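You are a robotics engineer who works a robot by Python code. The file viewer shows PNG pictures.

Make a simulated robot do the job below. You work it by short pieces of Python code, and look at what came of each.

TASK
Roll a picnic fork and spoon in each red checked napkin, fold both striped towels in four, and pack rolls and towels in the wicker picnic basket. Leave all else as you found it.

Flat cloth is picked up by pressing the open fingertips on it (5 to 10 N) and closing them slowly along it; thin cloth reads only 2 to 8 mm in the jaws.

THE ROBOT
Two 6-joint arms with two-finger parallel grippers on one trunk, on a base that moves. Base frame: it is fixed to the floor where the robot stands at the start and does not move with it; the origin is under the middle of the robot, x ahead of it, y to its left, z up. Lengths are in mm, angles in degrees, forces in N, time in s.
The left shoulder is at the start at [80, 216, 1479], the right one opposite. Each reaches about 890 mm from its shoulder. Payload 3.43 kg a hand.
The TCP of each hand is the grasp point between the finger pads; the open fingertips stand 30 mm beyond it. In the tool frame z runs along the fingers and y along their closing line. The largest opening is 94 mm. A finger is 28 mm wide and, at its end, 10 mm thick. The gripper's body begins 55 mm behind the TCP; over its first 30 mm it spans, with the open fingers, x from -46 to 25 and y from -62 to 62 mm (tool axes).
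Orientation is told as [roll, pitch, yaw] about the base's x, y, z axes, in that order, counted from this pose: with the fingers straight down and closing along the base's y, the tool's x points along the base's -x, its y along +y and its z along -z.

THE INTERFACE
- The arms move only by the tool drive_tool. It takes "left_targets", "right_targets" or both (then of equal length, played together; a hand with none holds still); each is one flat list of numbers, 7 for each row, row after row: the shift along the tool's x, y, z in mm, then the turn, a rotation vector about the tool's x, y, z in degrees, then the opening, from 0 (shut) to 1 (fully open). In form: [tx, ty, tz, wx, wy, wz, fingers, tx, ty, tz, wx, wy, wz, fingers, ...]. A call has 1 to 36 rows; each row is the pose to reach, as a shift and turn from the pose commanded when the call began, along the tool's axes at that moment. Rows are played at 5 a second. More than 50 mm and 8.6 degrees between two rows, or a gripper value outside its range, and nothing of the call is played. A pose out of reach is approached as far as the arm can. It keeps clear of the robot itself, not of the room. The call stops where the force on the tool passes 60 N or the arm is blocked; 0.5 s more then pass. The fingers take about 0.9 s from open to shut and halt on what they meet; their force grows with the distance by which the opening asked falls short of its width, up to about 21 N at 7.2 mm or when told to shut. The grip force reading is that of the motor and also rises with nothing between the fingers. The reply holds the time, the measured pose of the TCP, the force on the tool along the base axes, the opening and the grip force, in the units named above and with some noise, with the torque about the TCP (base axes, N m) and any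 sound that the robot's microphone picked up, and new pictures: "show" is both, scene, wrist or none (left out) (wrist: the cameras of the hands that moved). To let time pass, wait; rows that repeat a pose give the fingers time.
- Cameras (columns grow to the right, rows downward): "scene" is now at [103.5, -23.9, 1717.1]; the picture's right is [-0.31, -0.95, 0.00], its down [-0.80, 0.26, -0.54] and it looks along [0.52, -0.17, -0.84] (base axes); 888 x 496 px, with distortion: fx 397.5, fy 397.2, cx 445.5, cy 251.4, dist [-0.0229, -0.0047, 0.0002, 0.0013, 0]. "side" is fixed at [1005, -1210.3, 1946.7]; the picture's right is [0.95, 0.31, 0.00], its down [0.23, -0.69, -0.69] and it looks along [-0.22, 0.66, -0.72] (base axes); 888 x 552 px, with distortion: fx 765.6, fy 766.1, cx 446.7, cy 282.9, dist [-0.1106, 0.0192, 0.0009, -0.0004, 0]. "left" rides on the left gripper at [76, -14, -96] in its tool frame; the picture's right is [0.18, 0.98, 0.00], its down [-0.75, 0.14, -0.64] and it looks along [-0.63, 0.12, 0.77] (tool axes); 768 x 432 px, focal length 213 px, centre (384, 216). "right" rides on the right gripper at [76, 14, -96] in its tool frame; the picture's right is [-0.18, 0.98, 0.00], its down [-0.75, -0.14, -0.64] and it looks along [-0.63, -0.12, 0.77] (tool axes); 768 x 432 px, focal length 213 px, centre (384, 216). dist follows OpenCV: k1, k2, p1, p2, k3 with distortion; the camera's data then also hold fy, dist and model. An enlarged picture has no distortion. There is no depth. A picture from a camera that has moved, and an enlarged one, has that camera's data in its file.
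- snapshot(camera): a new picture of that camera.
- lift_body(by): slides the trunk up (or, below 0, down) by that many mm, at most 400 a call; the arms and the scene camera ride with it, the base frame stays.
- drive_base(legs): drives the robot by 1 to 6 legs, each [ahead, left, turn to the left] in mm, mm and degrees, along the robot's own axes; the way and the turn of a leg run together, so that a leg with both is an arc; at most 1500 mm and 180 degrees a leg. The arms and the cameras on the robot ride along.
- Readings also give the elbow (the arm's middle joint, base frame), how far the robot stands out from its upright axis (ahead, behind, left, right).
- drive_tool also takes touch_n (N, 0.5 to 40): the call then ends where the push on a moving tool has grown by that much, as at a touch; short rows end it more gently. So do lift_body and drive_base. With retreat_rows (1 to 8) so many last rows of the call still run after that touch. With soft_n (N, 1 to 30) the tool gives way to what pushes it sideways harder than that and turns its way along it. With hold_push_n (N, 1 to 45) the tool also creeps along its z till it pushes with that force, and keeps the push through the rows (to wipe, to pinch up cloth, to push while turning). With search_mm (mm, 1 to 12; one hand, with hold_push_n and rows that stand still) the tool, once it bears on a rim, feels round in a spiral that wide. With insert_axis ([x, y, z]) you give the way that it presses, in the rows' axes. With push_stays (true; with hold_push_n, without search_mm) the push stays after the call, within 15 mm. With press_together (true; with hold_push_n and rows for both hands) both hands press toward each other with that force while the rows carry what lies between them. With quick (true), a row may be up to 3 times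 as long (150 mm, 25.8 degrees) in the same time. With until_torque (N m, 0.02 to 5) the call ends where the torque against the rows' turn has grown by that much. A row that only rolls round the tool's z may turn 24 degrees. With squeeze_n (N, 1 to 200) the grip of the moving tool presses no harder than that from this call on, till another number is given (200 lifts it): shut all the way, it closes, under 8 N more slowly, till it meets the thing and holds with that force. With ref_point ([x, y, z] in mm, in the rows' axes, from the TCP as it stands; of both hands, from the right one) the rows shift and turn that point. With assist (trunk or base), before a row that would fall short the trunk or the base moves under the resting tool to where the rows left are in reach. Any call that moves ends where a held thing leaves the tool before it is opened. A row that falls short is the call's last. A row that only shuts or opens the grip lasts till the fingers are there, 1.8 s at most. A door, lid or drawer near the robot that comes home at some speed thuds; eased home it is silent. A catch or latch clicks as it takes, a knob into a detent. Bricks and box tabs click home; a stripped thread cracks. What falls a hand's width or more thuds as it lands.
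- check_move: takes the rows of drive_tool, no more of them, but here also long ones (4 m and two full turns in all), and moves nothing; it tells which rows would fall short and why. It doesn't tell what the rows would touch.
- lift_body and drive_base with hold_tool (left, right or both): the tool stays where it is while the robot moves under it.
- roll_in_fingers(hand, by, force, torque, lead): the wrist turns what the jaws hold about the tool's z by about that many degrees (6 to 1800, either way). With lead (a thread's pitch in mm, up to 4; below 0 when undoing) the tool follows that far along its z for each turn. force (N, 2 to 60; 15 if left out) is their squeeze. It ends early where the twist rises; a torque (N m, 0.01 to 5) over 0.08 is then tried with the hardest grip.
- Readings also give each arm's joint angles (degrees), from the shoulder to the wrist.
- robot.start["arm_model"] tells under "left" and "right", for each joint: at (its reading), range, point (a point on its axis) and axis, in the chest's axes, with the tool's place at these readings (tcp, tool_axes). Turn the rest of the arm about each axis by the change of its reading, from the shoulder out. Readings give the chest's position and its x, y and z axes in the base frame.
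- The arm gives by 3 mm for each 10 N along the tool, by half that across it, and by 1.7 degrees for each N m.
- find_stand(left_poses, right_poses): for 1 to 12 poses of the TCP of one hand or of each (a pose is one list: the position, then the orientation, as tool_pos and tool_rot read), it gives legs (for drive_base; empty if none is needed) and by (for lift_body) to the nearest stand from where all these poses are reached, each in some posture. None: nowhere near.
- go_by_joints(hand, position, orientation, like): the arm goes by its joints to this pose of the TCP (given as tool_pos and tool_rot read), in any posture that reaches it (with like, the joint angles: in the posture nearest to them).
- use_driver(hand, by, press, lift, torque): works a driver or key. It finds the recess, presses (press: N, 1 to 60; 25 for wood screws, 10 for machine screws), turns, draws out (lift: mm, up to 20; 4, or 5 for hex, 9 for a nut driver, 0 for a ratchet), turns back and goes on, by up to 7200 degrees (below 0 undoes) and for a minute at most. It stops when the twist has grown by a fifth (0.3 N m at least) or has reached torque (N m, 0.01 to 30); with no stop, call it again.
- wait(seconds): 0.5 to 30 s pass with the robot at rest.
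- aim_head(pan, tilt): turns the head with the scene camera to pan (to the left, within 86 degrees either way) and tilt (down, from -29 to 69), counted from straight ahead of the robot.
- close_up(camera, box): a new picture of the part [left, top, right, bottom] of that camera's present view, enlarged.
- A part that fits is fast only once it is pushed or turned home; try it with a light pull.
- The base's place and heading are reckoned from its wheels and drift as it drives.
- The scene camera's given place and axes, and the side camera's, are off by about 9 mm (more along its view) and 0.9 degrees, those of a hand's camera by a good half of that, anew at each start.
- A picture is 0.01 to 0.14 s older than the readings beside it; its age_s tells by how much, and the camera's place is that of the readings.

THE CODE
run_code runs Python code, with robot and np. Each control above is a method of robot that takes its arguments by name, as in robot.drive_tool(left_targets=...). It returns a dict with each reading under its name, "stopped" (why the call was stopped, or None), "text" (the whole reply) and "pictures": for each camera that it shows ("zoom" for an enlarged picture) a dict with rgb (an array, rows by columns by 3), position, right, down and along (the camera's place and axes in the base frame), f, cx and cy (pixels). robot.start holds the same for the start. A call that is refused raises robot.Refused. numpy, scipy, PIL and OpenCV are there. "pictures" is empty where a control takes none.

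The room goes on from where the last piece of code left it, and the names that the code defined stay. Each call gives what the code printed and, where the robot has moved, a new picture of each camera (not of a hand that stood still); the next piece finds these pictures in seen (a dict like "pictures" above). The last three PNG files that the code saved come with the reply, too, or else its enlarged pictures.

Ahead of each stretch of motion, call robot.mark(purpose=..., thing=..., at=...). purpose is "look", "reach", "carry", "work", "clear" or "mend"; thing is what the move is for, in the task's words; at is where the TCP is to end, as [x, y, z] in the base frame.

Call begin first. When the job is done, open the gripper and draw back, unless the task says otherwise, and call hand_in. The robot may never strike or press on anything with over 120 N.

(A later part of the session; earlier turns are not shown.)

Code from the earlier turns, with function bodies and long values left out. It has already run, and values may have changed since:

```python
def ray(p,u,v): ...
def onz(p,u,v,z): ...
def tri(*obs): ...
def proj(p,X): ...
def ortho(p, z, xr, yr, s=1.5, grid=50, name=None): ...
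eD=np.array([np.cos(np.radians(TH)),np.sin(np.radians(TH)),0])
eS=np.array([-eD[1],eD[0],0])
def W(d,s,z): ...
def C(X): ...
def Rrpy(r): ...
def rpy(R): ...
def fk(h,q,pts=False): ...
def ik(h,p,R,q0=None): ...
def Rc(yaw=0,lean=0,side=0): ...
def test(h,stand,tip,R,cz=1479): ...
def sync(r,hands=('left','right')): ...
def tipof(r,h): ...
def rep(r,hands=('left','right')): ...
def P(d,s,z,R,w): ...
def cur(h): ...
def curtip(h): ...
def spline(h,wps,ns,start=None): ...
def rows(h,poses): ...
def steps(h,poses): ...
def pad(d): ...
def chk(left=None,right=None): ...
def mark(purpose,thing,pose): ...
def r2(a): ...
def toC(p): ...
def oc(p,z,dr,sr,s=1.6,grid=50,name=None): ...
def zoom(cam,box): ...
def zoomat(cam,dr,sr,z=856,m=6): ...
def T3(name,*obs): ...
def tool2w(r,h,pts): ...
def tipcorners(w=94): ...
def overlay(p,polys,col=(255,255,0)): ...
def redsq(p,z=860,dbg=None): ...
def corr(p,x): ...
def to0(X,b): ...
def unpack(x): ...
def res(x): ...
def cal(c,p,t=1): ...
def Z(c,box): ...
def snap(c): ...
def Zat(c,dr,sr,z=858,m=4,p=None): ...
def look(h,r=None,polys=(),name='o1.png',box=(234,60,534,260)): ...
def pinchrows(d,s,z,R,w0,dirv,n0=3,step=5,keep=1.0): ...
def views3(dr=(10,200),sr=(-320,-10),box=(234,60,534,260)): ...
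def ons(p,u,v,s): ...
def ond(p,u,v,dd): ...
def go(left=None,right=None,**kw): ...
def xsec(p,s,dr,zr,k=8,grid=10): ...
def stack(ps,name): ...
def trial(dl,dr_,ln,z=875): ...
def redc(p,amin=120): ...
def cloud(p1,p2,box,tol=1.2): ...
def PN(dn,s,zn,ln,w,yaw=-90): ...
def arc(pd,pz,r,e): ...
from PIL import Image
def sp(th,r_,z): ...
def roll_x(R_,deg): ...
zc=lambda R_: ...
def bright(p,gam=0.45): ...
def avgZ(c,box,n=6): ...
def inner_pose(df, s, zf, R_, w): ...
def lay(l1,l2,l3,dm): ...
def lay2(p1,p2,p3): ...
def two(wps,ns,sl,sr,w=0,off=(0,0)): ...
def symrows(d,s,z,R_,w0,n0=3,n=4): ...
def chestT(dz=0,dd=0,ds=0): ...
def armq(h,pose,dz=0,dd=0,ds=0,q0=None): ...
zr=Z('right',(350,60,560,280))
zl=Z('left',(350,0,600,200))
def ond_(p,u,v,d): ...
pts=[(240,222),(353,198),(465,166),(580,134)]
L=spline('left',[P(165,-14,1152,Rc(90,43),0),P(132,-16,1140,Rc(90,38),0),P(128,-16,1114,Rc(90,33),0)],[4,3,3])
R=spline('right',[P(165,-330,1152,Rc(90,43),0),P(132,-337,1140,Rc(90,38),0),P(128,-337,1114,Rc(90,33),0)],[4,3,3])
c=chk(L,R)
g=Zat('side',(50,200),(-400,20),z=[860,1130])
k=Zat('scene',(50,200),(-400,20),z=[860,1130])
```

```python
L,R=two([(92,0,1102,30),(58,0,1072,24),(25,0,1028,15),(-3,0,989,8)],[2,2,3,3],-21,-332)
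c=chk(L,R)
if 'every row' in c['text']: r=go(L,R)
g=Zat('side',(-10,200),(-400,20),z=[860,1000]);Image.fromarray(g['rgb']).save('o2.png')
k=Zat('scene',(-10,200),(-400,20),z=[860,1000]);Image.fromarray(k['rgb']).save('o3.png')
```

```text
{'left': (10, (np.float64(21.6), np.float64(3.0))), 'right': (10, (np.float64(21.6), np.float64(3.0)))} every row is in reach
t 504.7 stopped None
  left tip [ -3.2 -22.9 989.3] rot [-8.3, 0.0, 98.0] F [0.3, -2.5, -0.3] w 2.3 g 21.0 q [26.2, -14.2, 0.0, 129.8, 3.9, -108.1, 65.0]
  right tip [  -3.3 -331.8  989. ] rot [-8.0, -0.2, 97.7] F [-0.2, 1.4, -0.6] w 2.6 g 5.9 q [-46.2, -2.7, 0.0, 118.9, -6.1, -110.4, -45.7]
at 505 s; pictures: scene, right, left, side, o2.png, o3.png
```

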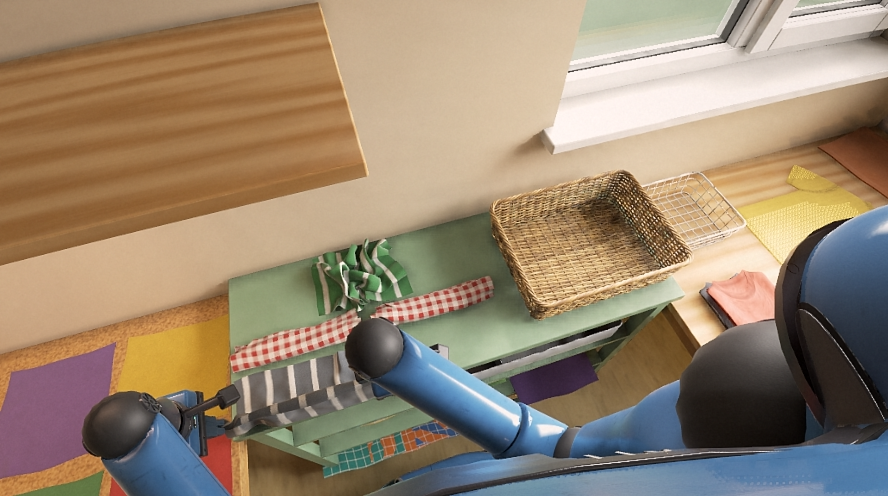

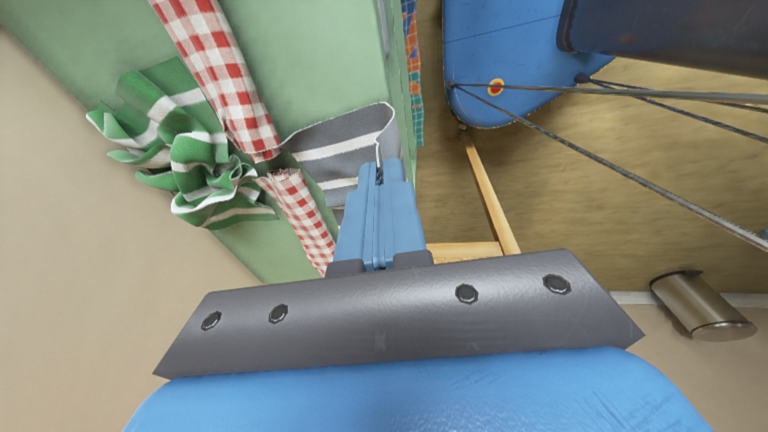

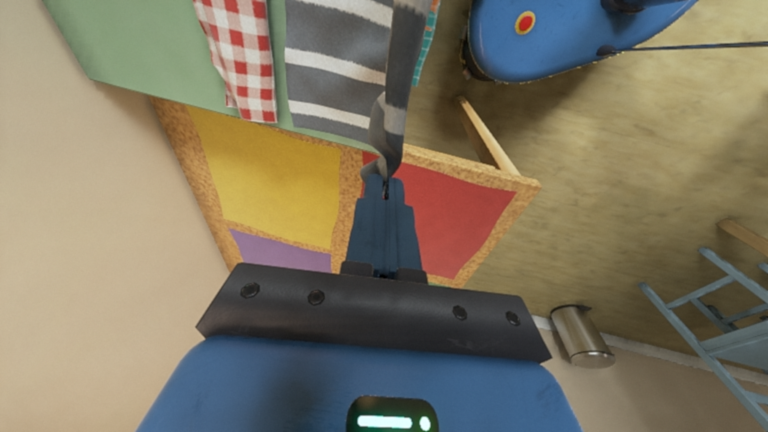

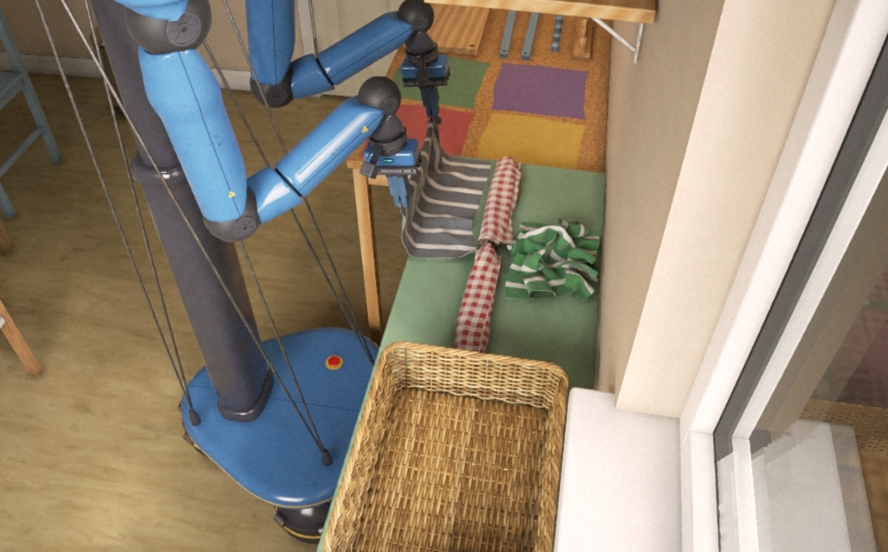

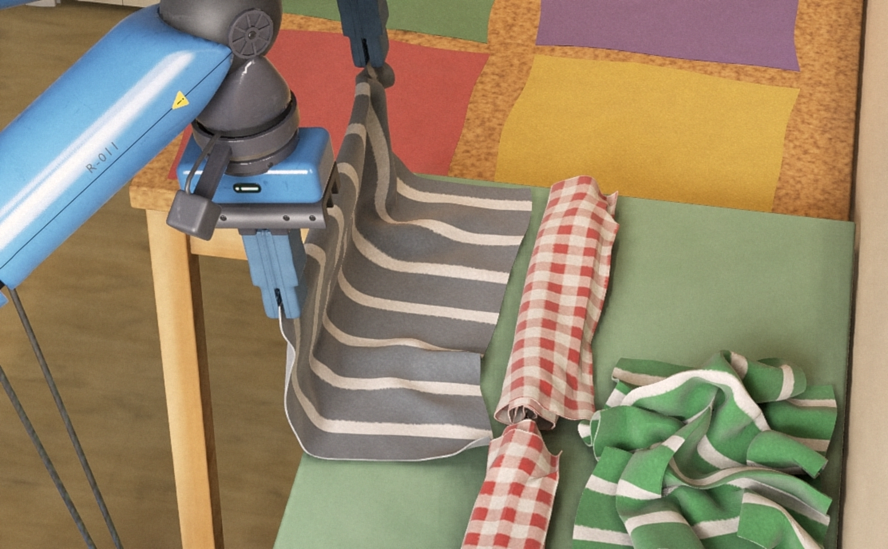

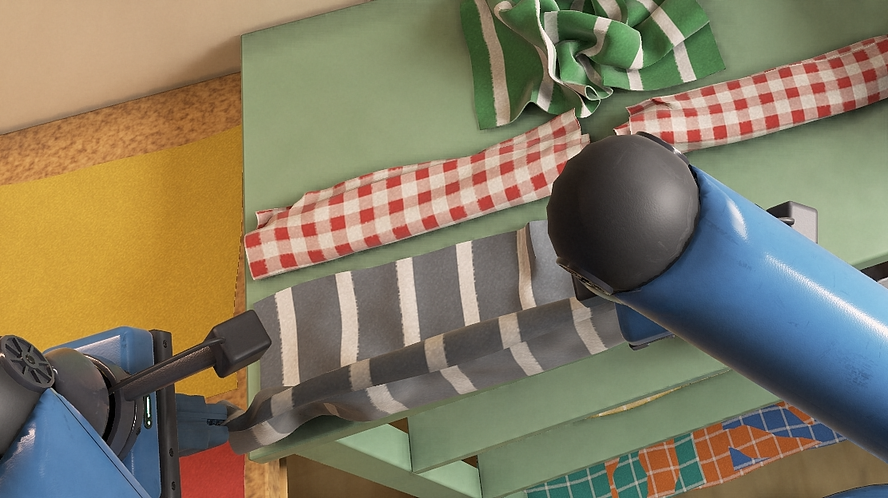

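```python
zr=Z('right',(250,80,430,200));zl=Z('left',(260,0,460,200))
m=oc(g,862,(-20,220),(-400,20),2.1,20);Image.fromarray(m).save('o1.png')
Image.fromarray(np.hstack([zl['rgb'],zr['rgb']])).save('o2.png')
T3('BL',(g,535,190),(k,252,305))
print([C(onz(g,u,v,862)).round(1) for u,v in [(530,208),(510,275),(497,318),(483,355),(483,390),(492,437),(440,458),(380,460),(310,458)]])
```

```text
BL [127.6   4.  853.9] [1.8, 1.8]
[array([129.2, -29.7, 862. ]), array([ 125.7, -118.7,  862. ]), array([ 123.5, -172.7,  862. ]), array([ 119.5, -217.7,  862. ]), array([ 125.7, -257. ,  862. ]), array([ 140.2, -306.6,  862. ]), array([ 106.2, -335.4,  862. ]), array([  63.5, -345.4,  862. ]), array([  12.7, -352.6,  862. ])]
at 505 s; pictures: o1.png, o2.png
```

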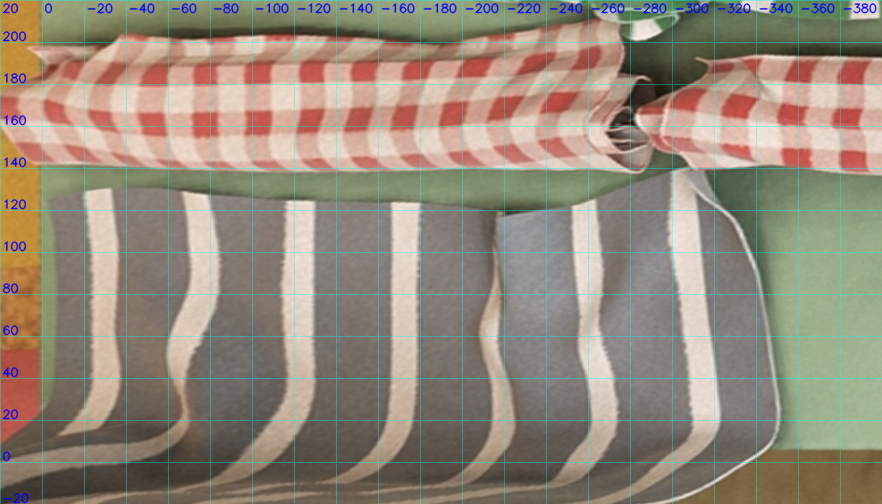

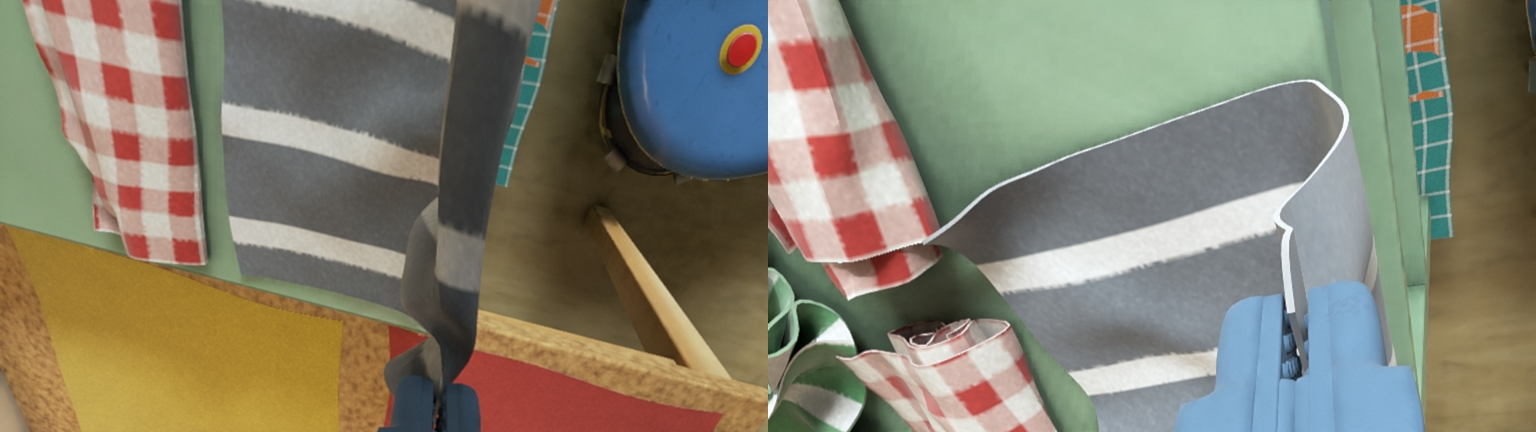

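```python
L=spline('left',[P(25,-20,972,Rc(90,5),0),P(60,-19,946,Rc(90,-1),0),P(88,-19,913,Rc(90,-9),0),P(103,-19,886,Rc(90,-16),0),P(107,-19,874,Rc(90,-19),0)],[2,2,2,2,2])
R=spline('right',[P(27,-330,972,Rc(90,5),0),P(64,-329,946,Rc(90,-1),0),P(94,-329,913,Rc(90,-9),0),P(110,-329,886,Rc(90,-16),0),P(114,-329,874,Rc(90,-19),0)],[2,2,2,2,2])
c=chk(L,R)
if 'every row' in c['text']: r=go(L,R)
zl,zr,g,k=views3((-20,200),(-400,20),(284,20,584,240))
```

```text
{'left': (10, (np.float64(24.1), np.float64(4.0))), 'right': (10, (np.float64(24.9), np.float64(4.0)))} every row is in reach
t 507.7 stopped None
  left tip [106.8 -20.  874.8] rot [18.9, -0.1, 98.2] F [0.5, 0.0, -1.1] w 2.3 g 20.7 q [14.0, 16.9, 0.0, 71.6, -4.9, -106.8, 75.2]
  right tip [ 113.1 -328.9  874.5] rot [18.8, 0.0, 97.9] F [-0.7, 2.5, -0.8] w 2.5 g 6.0 q [-27.6, 26.1, 0.0, 57.4, 8.9, -100.1, -61.7]
at 508 s; pictures: scene, right, left, side, o1.png, o2.png, o3.png
```

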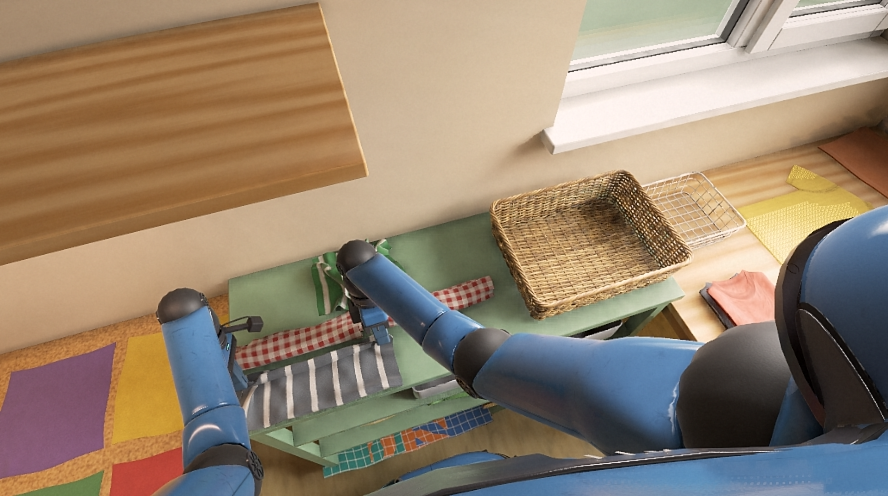

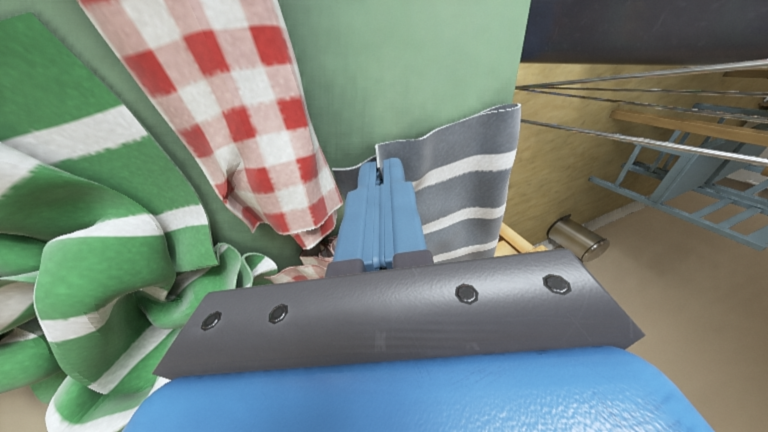

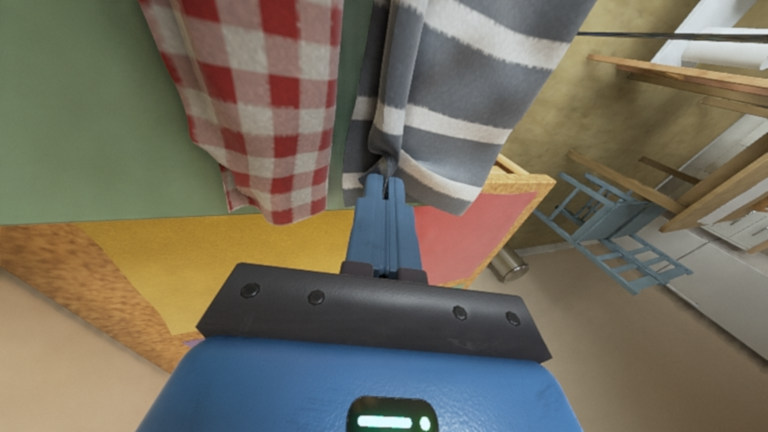

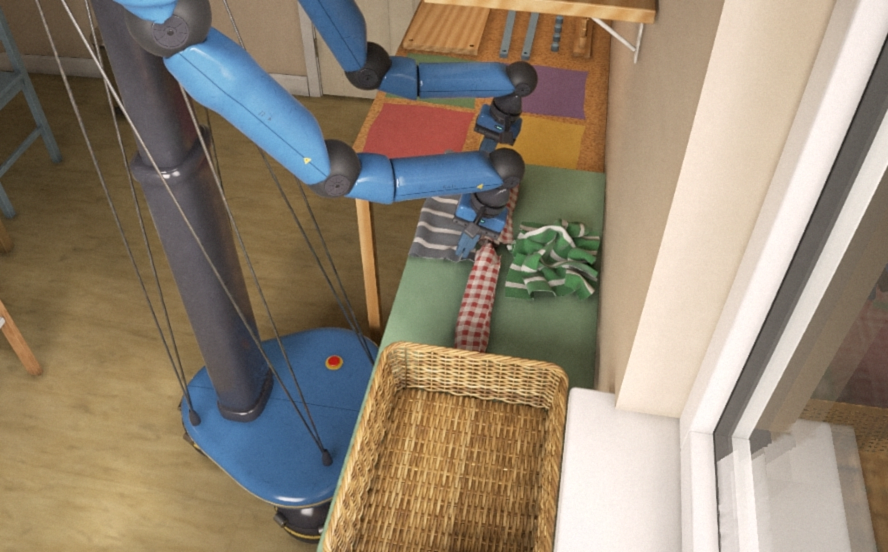

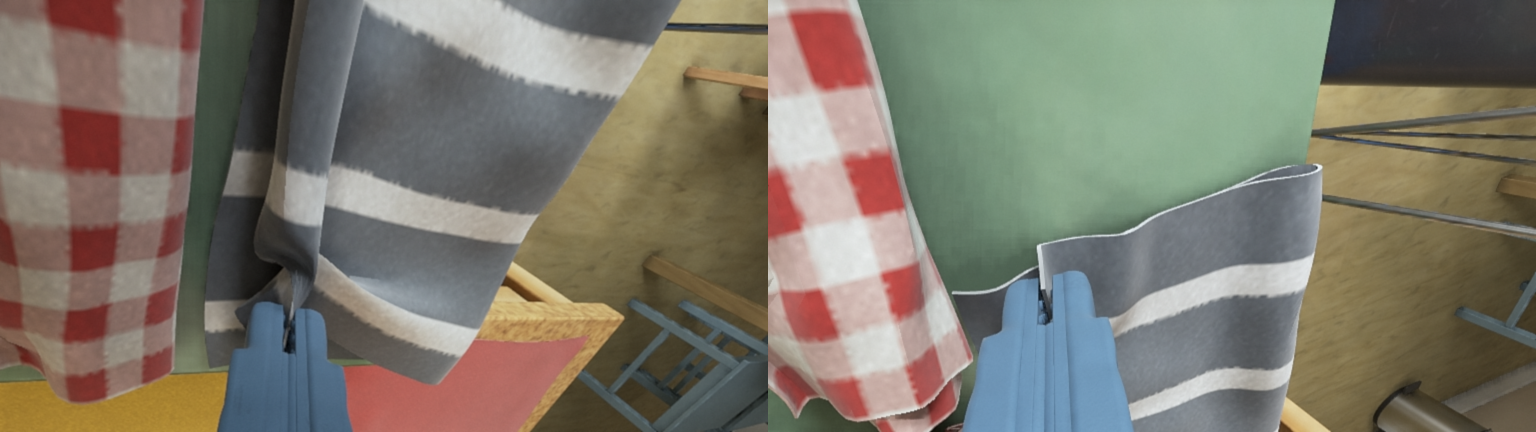

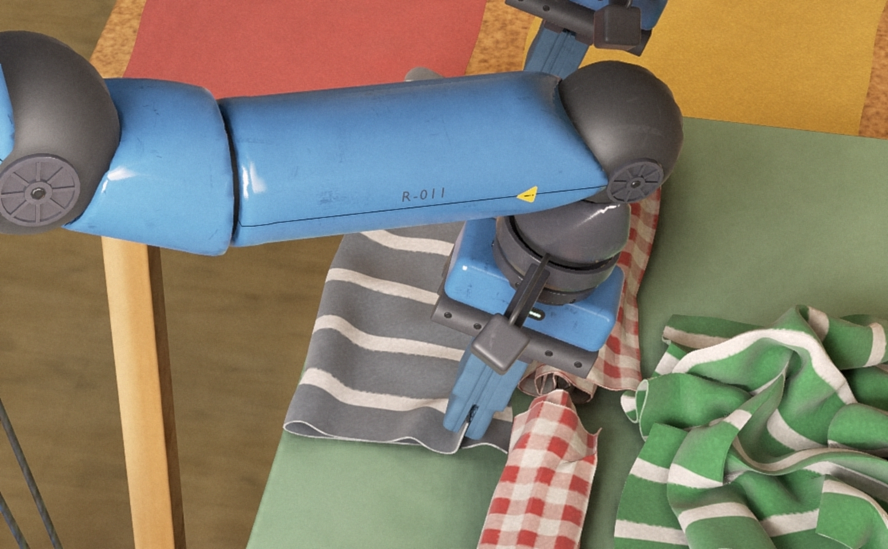

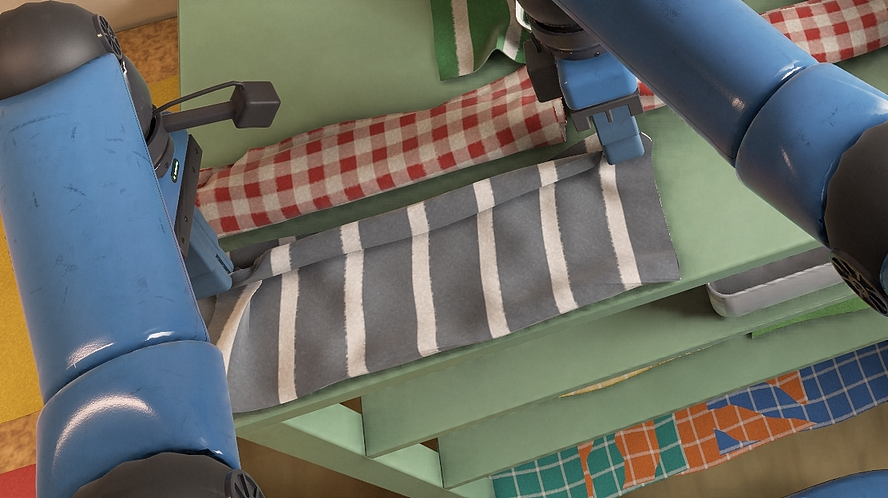

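```python
m=oc(k,866,(-40,200),(-400,20),2.1,20);Image.fromarray(m).save('o1.png')
T3('fold R',(zr,1321-768,167),(g,285,427),(k,679,280))
print('fold L',[C(onz(zl,438,383,z)).round(1) for z in (855,865)],[C(onz(zl,530,232,z)).round(1) for z in (855,865)])
T3('fold L st2',(zl,530,232),(k,288,403))
print('bottom L',C(onz(zl,208,360,862)),C(onz(zl,207,315,862)),C(onz(zl,228,175,862)))
print('bottom R',T3('BR',(zr,953-768,292),(g,507,452)))
```

```text
fold R [   6.  -344.8  862.9] [1.4, 1.2, 1.1]
fold L [array([ -0.9,  26.1, 855. ]), array([ 11.1,  16.6, 865. ])] [array([ -4.5, -58.8, 855. ]), array([  7.8, -61.9, 865. ])]
fold L st2 [  7.5 -63.3 864.2] [1.5, 1.5]
bottom L [129.3  -1.  862. ] [131.3 -21.2 862. ] [129.  -67.9 862. ]
BR [ 141.  -341.   861.3] [0.3, 0.3]
bottom R [ 141.  -341.   861.3]
at 508 s; pictures: o1.png
```

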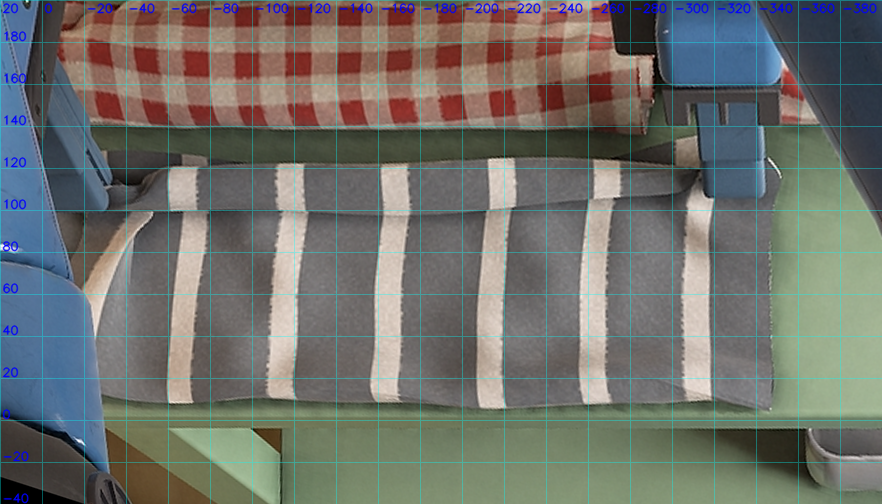

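```python
Rl=Rc(90,-22)
L=spline('left',[P(104,-21,871,Rl,0)],[1])+[P(104,-21,871,Rl,18)]
R=spline('right',[P(112,-326,871,Rl,0)],[1])+[P(112,-326,871,Rl,18)]
L+=spline('left',[P(120,-21,884,Rl,18),P(122,-23,915,Rc(90,-10),20)],[2,2],start=L[-1])
R+=spline('right',[P(128,-326,884,Rl,18),P(128,-330,915,Rc(90,-10),20)],[2,2],start=R[-1])
c=chk(L,R)
mark('clear','grey striped towel',L[-1])
if 'every row' in c['text']: r=go(L,R)
zl,zr,g,k=views3((-20,200),(-400,20),(284,20,584,240))
```

```text
{'left': (6, (np.float64(19.1), np.float64(6.0))), 'right': (6, (np.float64(19.4), np.float64(6.0)))} every row is in reach
t 515.6 stopped None
  left tip [122.1 -23.7 915.2] rot [10.0, 0.2, 98.0] F [-0.3, -0.9, -1.1] w 18.5 g 0.1 q [14.4, 13.1, 0.0, 85.8, -2.5, -108.6, 74.8]
  right tip [ 127.5 -330.   915.4] rot [10.2, -0.1, 97.8] F [-0.6, 1.5, -2.2] w 20.5 g 0.0 q [-28.5, 21.4, 0.0, 73.7, 5.1, -104.0, -60.2]
at 516 s; pictures: scene, right, left, side, o1.png, o2.png, o3.png
```

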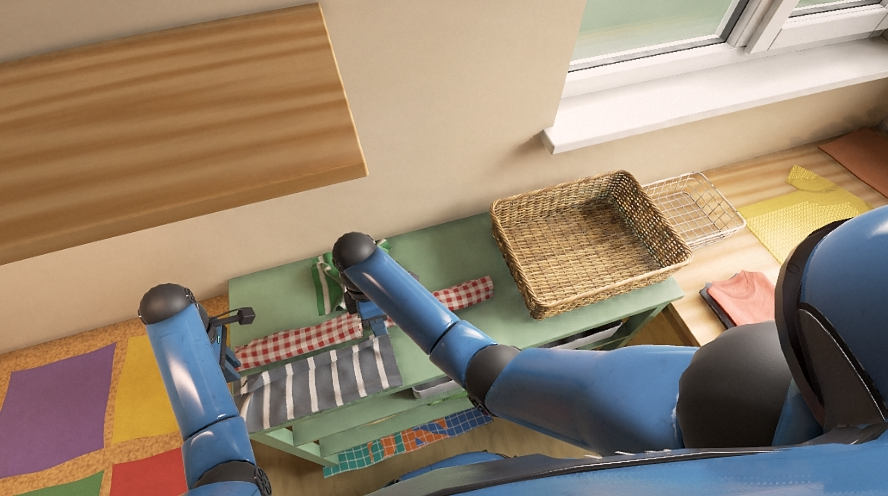

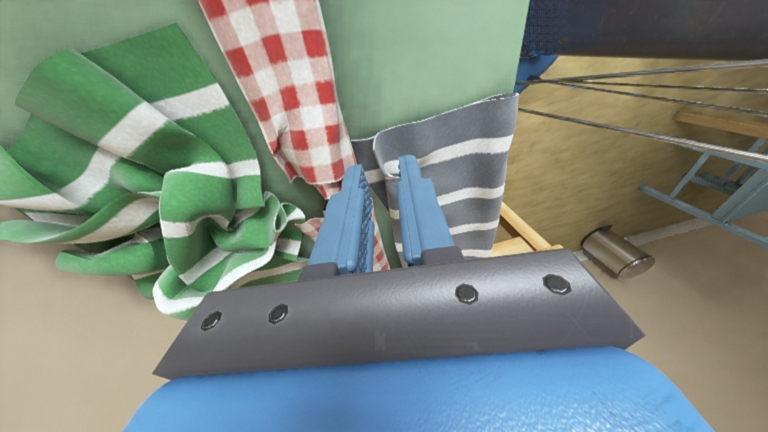

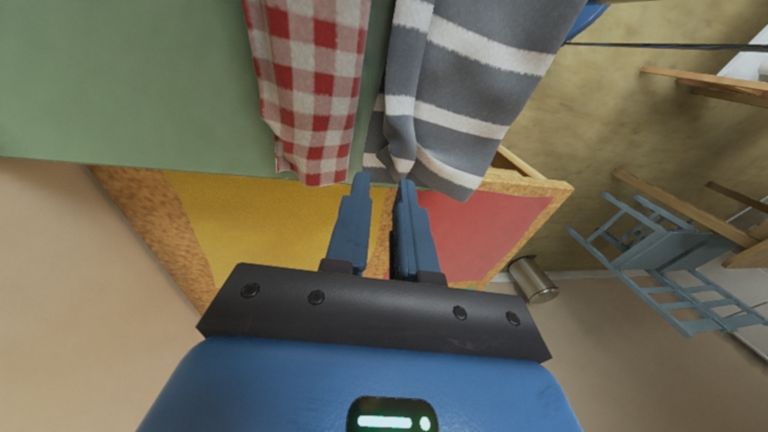

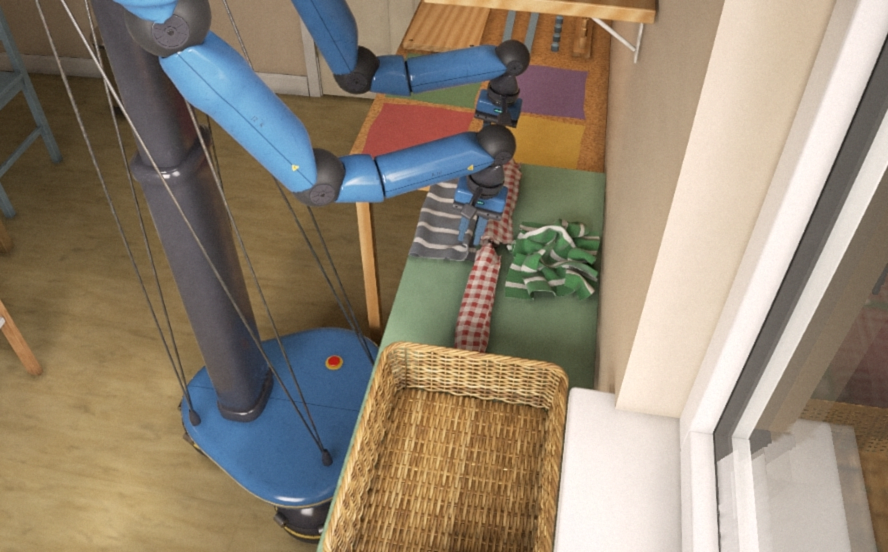

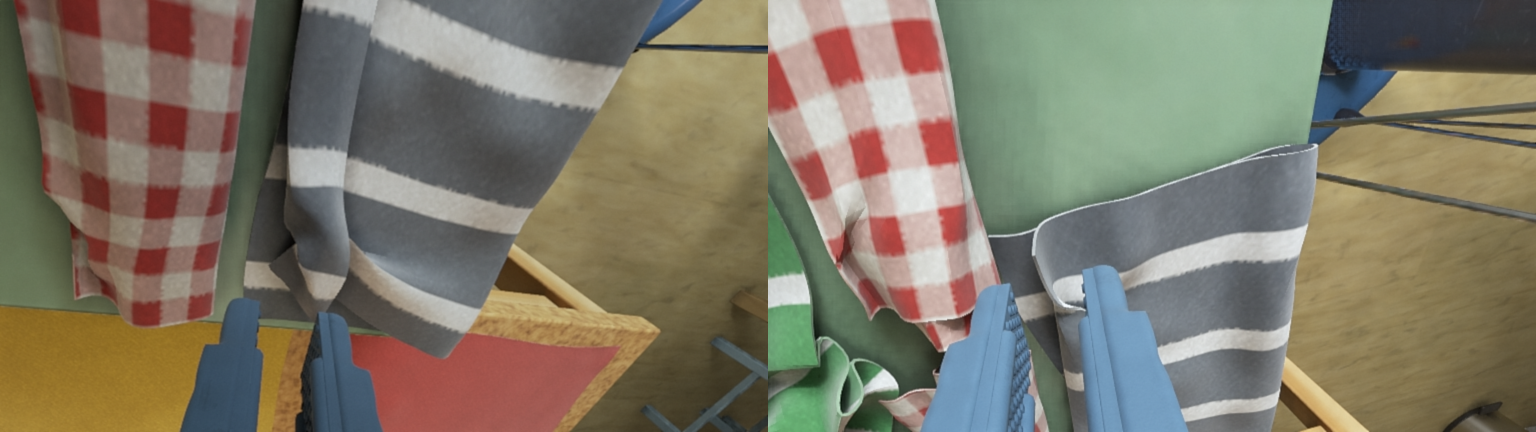

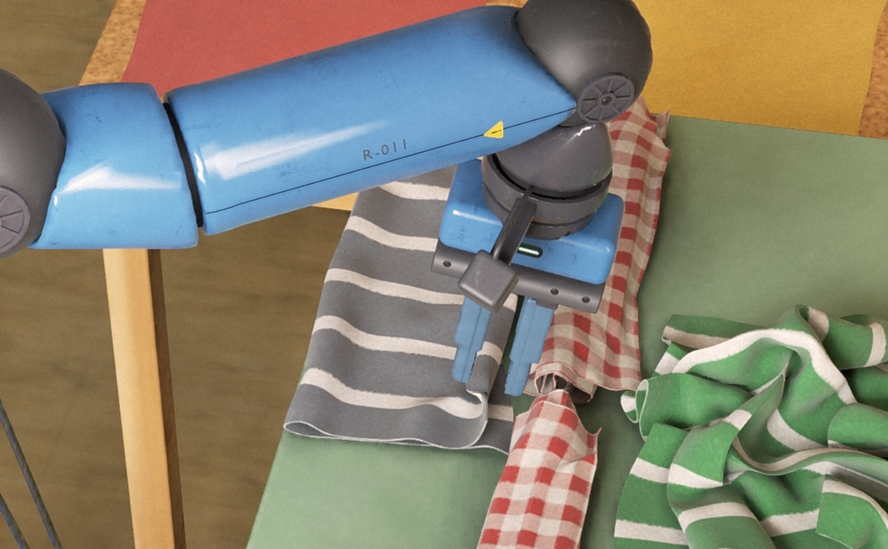

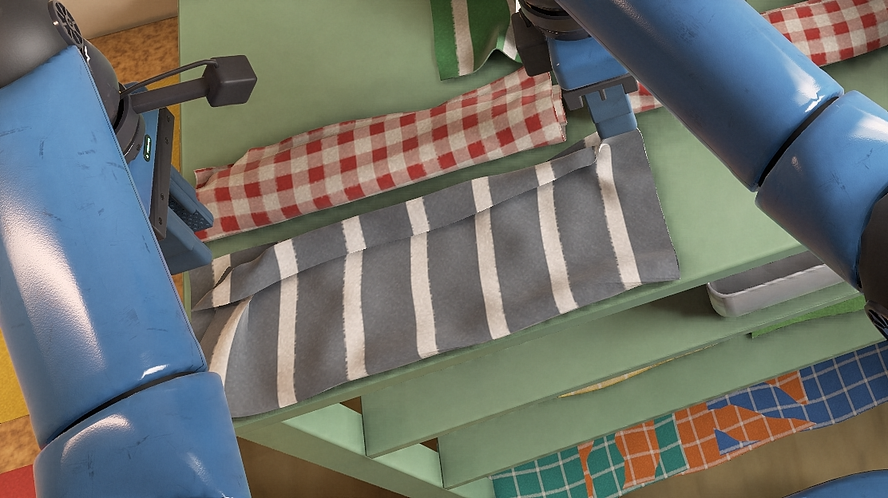

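```python
zl=avgZ('left',(345,80,445,200),3);zr=avgZ('right',(350,115,440,200),3)
Image.fromarray(np.hstack([bright(zl,0.7),bright(zr,0.7)])).save('o1.png')
g=Zat('side',(85,150),(-350,-300),z=[860,890]);Image.fromarray(g['rgb']).save('o2.png')
k=Zat('scene',(80,140),(-130,10),z=[860,880]);Image.fromarray(bright(k,0.7)).save('o3.png')
```

```text
at 516 s; pictures: o1.png, o2.png, o3.png
```

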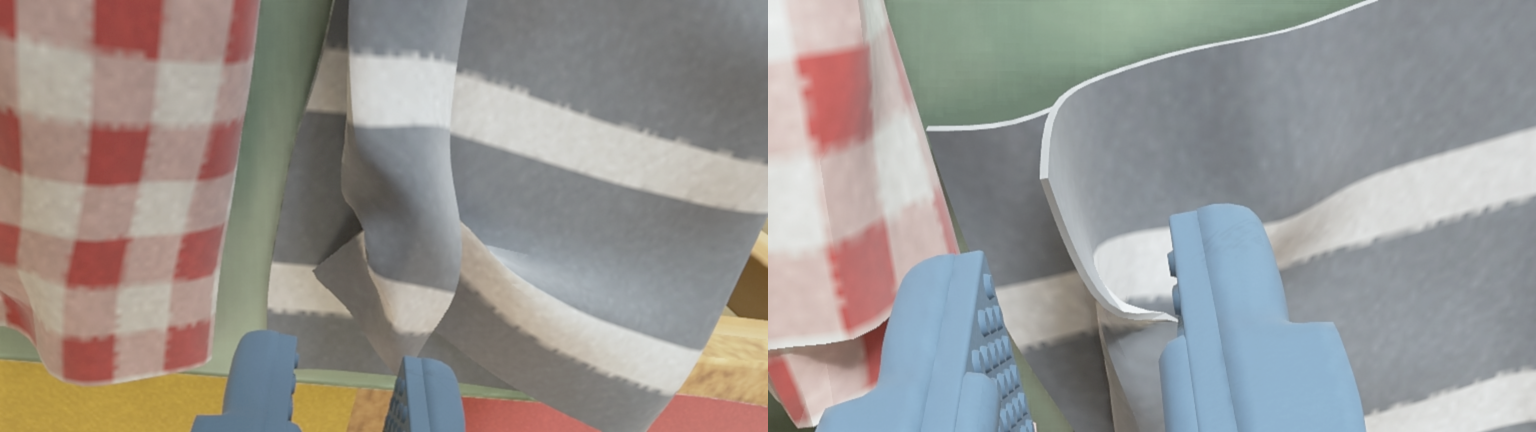

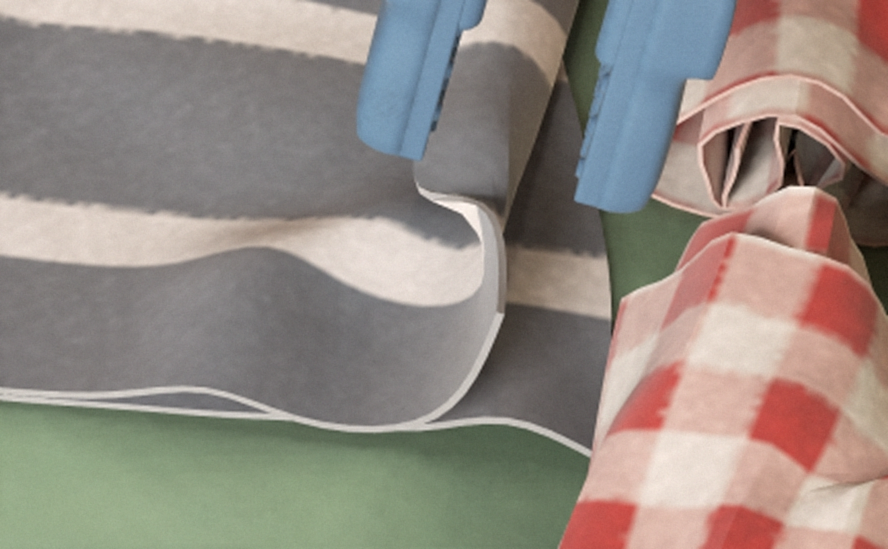

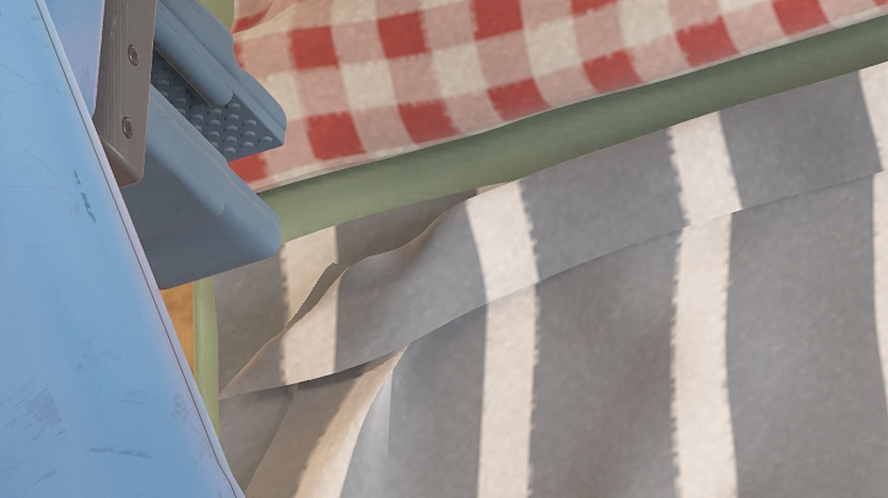

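```python
T3('L tip',(zl,410,372),(k,222,398))
T3('L Zfold far',(zl,314,271),(k,333,264))
T3('L flap edge st1 a',(zl,437,333),(k,285,387))
T3('L flap edge st1 b',(zl,456,292),(k,333,374))
T3('L flap edge st2 a',(zl,450,126),(k,488,303))
T3('L flap edge st2 b',(zl,458,65),(k,538,284))
T3('L loop st2',(zl,352,127),(k,467,202))
T3('L pleat top',(zl,465,225),(k,405,347))
T3('R corner',(zr,1044-768,178),(g,500,315))
T3('R edge st',(zr,1175-768,320),(g,418,185))
kk=Zat('scene',(80,140),(-350,-130),z=[860,880]);Image.fromarray(bright(kk,0.7)).save('o3.png')
```

```text
L tip [ 90.8  -3.7 867.5] [0.2, 0.2]
L Zfold far [119.5 -26.1 858.9] [1.3, 1.3]
L flap edge st1 a [ 88.  -18.5 870.4] [1.2, 1.2]
L flap edge st1 b [ 86.9 -30.4 871.7] [1.0, 1.0]
L flap edge st2 a [ 96.1 -64.2 862. ] [0.9, 0.9]
L flap edge st2 b [ 97.5 -75.9 860.7] [0.9, 0.9]
L loop st2 [119.8 -63.4 870.6] [1.3, 1.3]
L pleat top [ 88.9 -46.3 869.4] [1.3, 1.3]
R corner [ 127.6 -336.6  880.3] [0.4, 0.4]
R edge st [ 110.5 -303.   871.7] [0.7, 0.7]
at 516 s; pictures: o3.png
```

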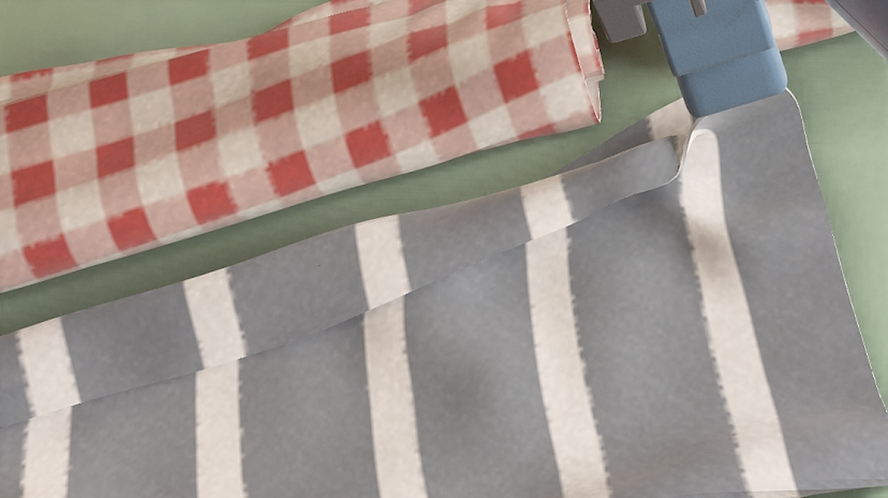

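```python
RsL=Rc(90,10);RsR=Rc(90,0)
L=spline('left',[P(97,-10,892,Rc(90,5),22),P(94,-8,868,RsL,22)],[2,2])
R=spline('right',[P(123,-332,892,Rc(90,-3),20),P(122,-332,868.5,RsR,20)],[2,2])
c=chk(L,R)
mark('mend','grey striped towel: draw out the turned-back edge',L[-1])
r=go(L,R)
zl=Z('left',(335,120,445,220));zr=Z('right',(335,115,440,215));Image.fromarray(np.hstack([bright(zl,0.7),bright(zr,0.7)])).save('o1.png')
```

```text
{'left': (4, (np.float64(24.5), np.float64(7.5))), 'right': (4, (np.float64(12.3), np.float64(3.5)))} every row is in reach
t 516.8 stopped None
  left tip [ 94.4  -8.7 867.7] rot [-9.8, -0.1, 98.0] F [-0.5, -0.8, 0.1] w 21.4 g 0.1 q [21.3, -2.8, 0.0, 96.7, 3.5, -84.7, 68.4]
  right tip [ 121.8 -331.6  869.6] rot [0.2, 0.0, 97.8] F [0.3, -0.4, -1.0] w 20.5 g 0.0 q [-31.2, 14.7, 0.0, 76.1, 0.1, -90.9, -58.3]
at 517 s; pictures: scene, right, left, side, o1.png
```

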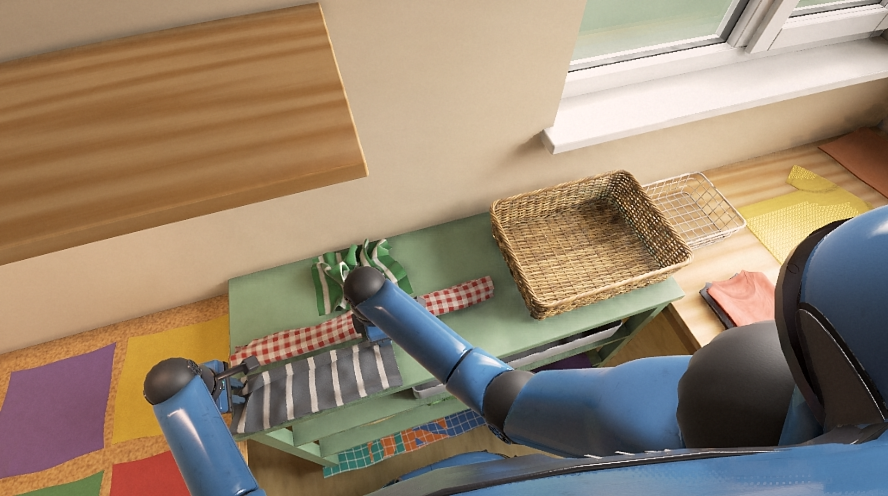

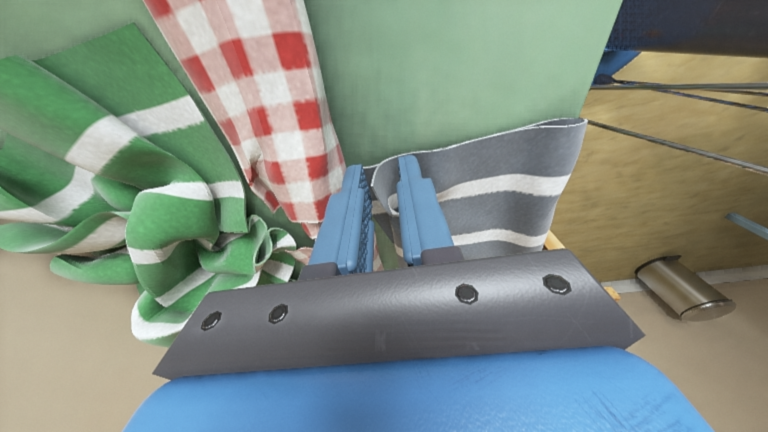

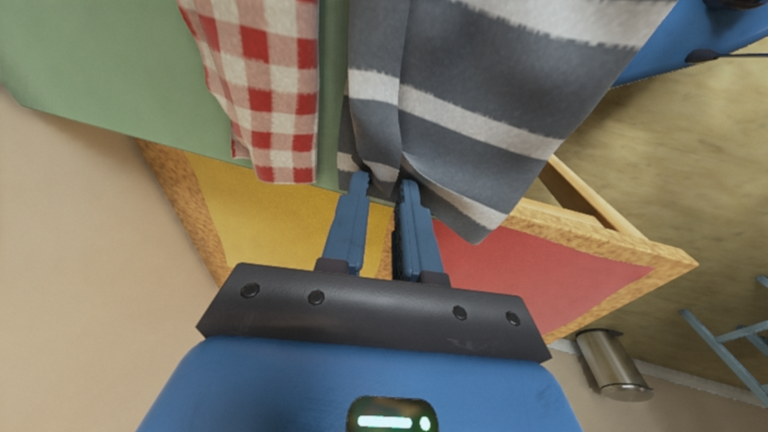

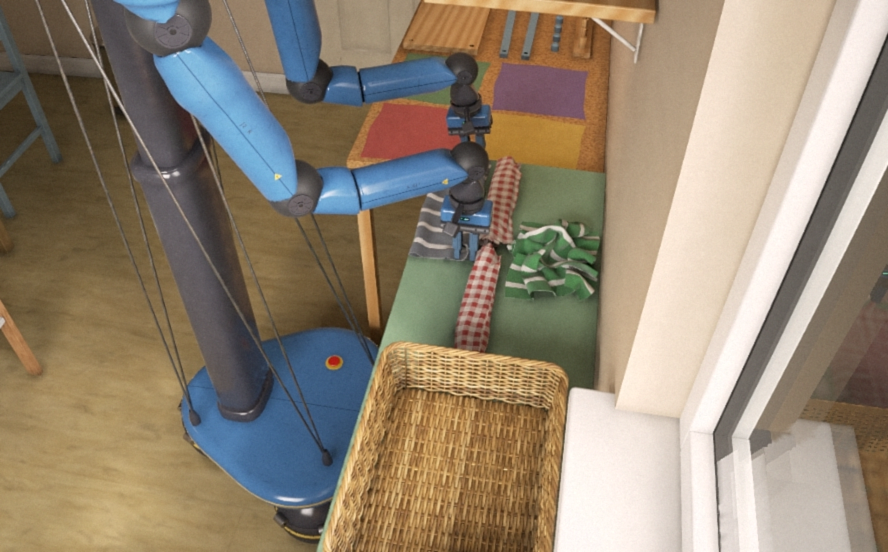

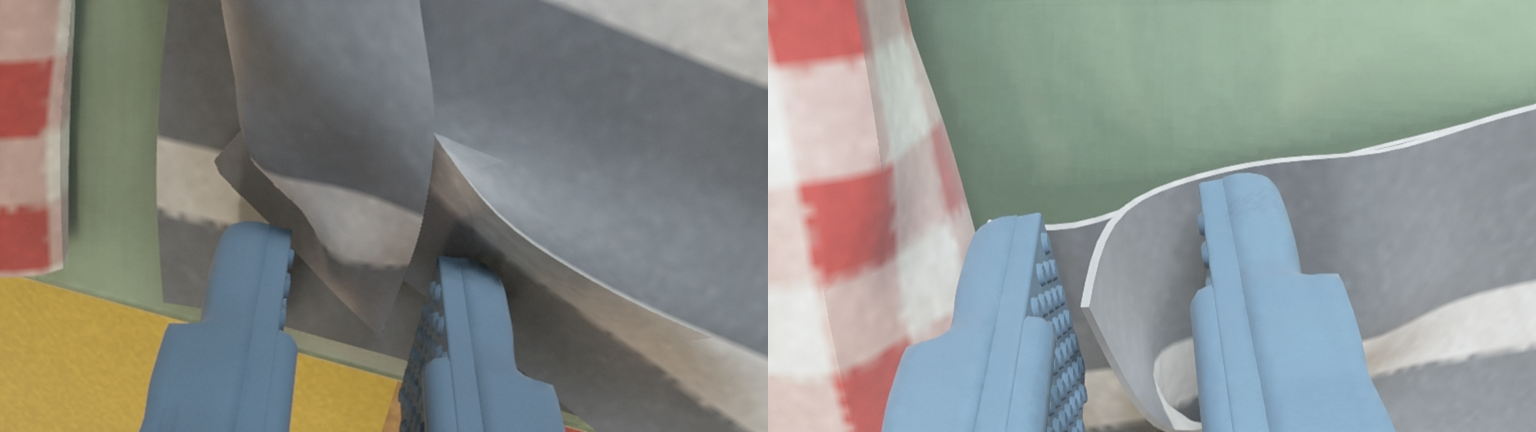

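```python
L=[P(94,-10.5,867,RsL,22),P(95.5,-10.5,866.8,RsL,17),P(98.5,-10.5,866.2,RsL,12),P(101,-10.5,865.8,RsL,0),P(102,-10.5,865.8,RsL,0),P(102.1,-10.5,865.8,RsL,0)]
R=[P(122,-331,868,RsR,20),P(122.5,-331,868,RsR,16),P(123,-331,868,RsR,12),P(123.5,-331,868,RsR,0),P(123.6,-331,868,RsR,0),P(123.7,-331,868,RsR,0)]
r=go(L,R)
zl=Z('left',(335,120,445,220));zr=Z('right',(335,115,440,215));Image.fromarray(np.hstack([bright(zl,0.7),bright(zr,0.7)])).save('o1.png')
```

```text
t 518.4 stopped None
  left tip [102.2 -11.2 865.7] rot [-10.3, 0.0, 98.1] F [0.1, -0.4, -0.1] w 2.9 g 4.2 q [20.6, -2.0, 0.0, 95.3, 3.7, -83.8, 69.1]
  right tip [ 123.3 -330.9  869.4] rot [0.3, -0.1, 97.8] F [-1.2, -1.0, 1.1] w 2.2 g 20.9 q [-31.2, 15.0, 0.0, 75.5, 0.2, -90.7, -58.4]
at 518 s; pictures: scene, right, left, side, o1.png
```

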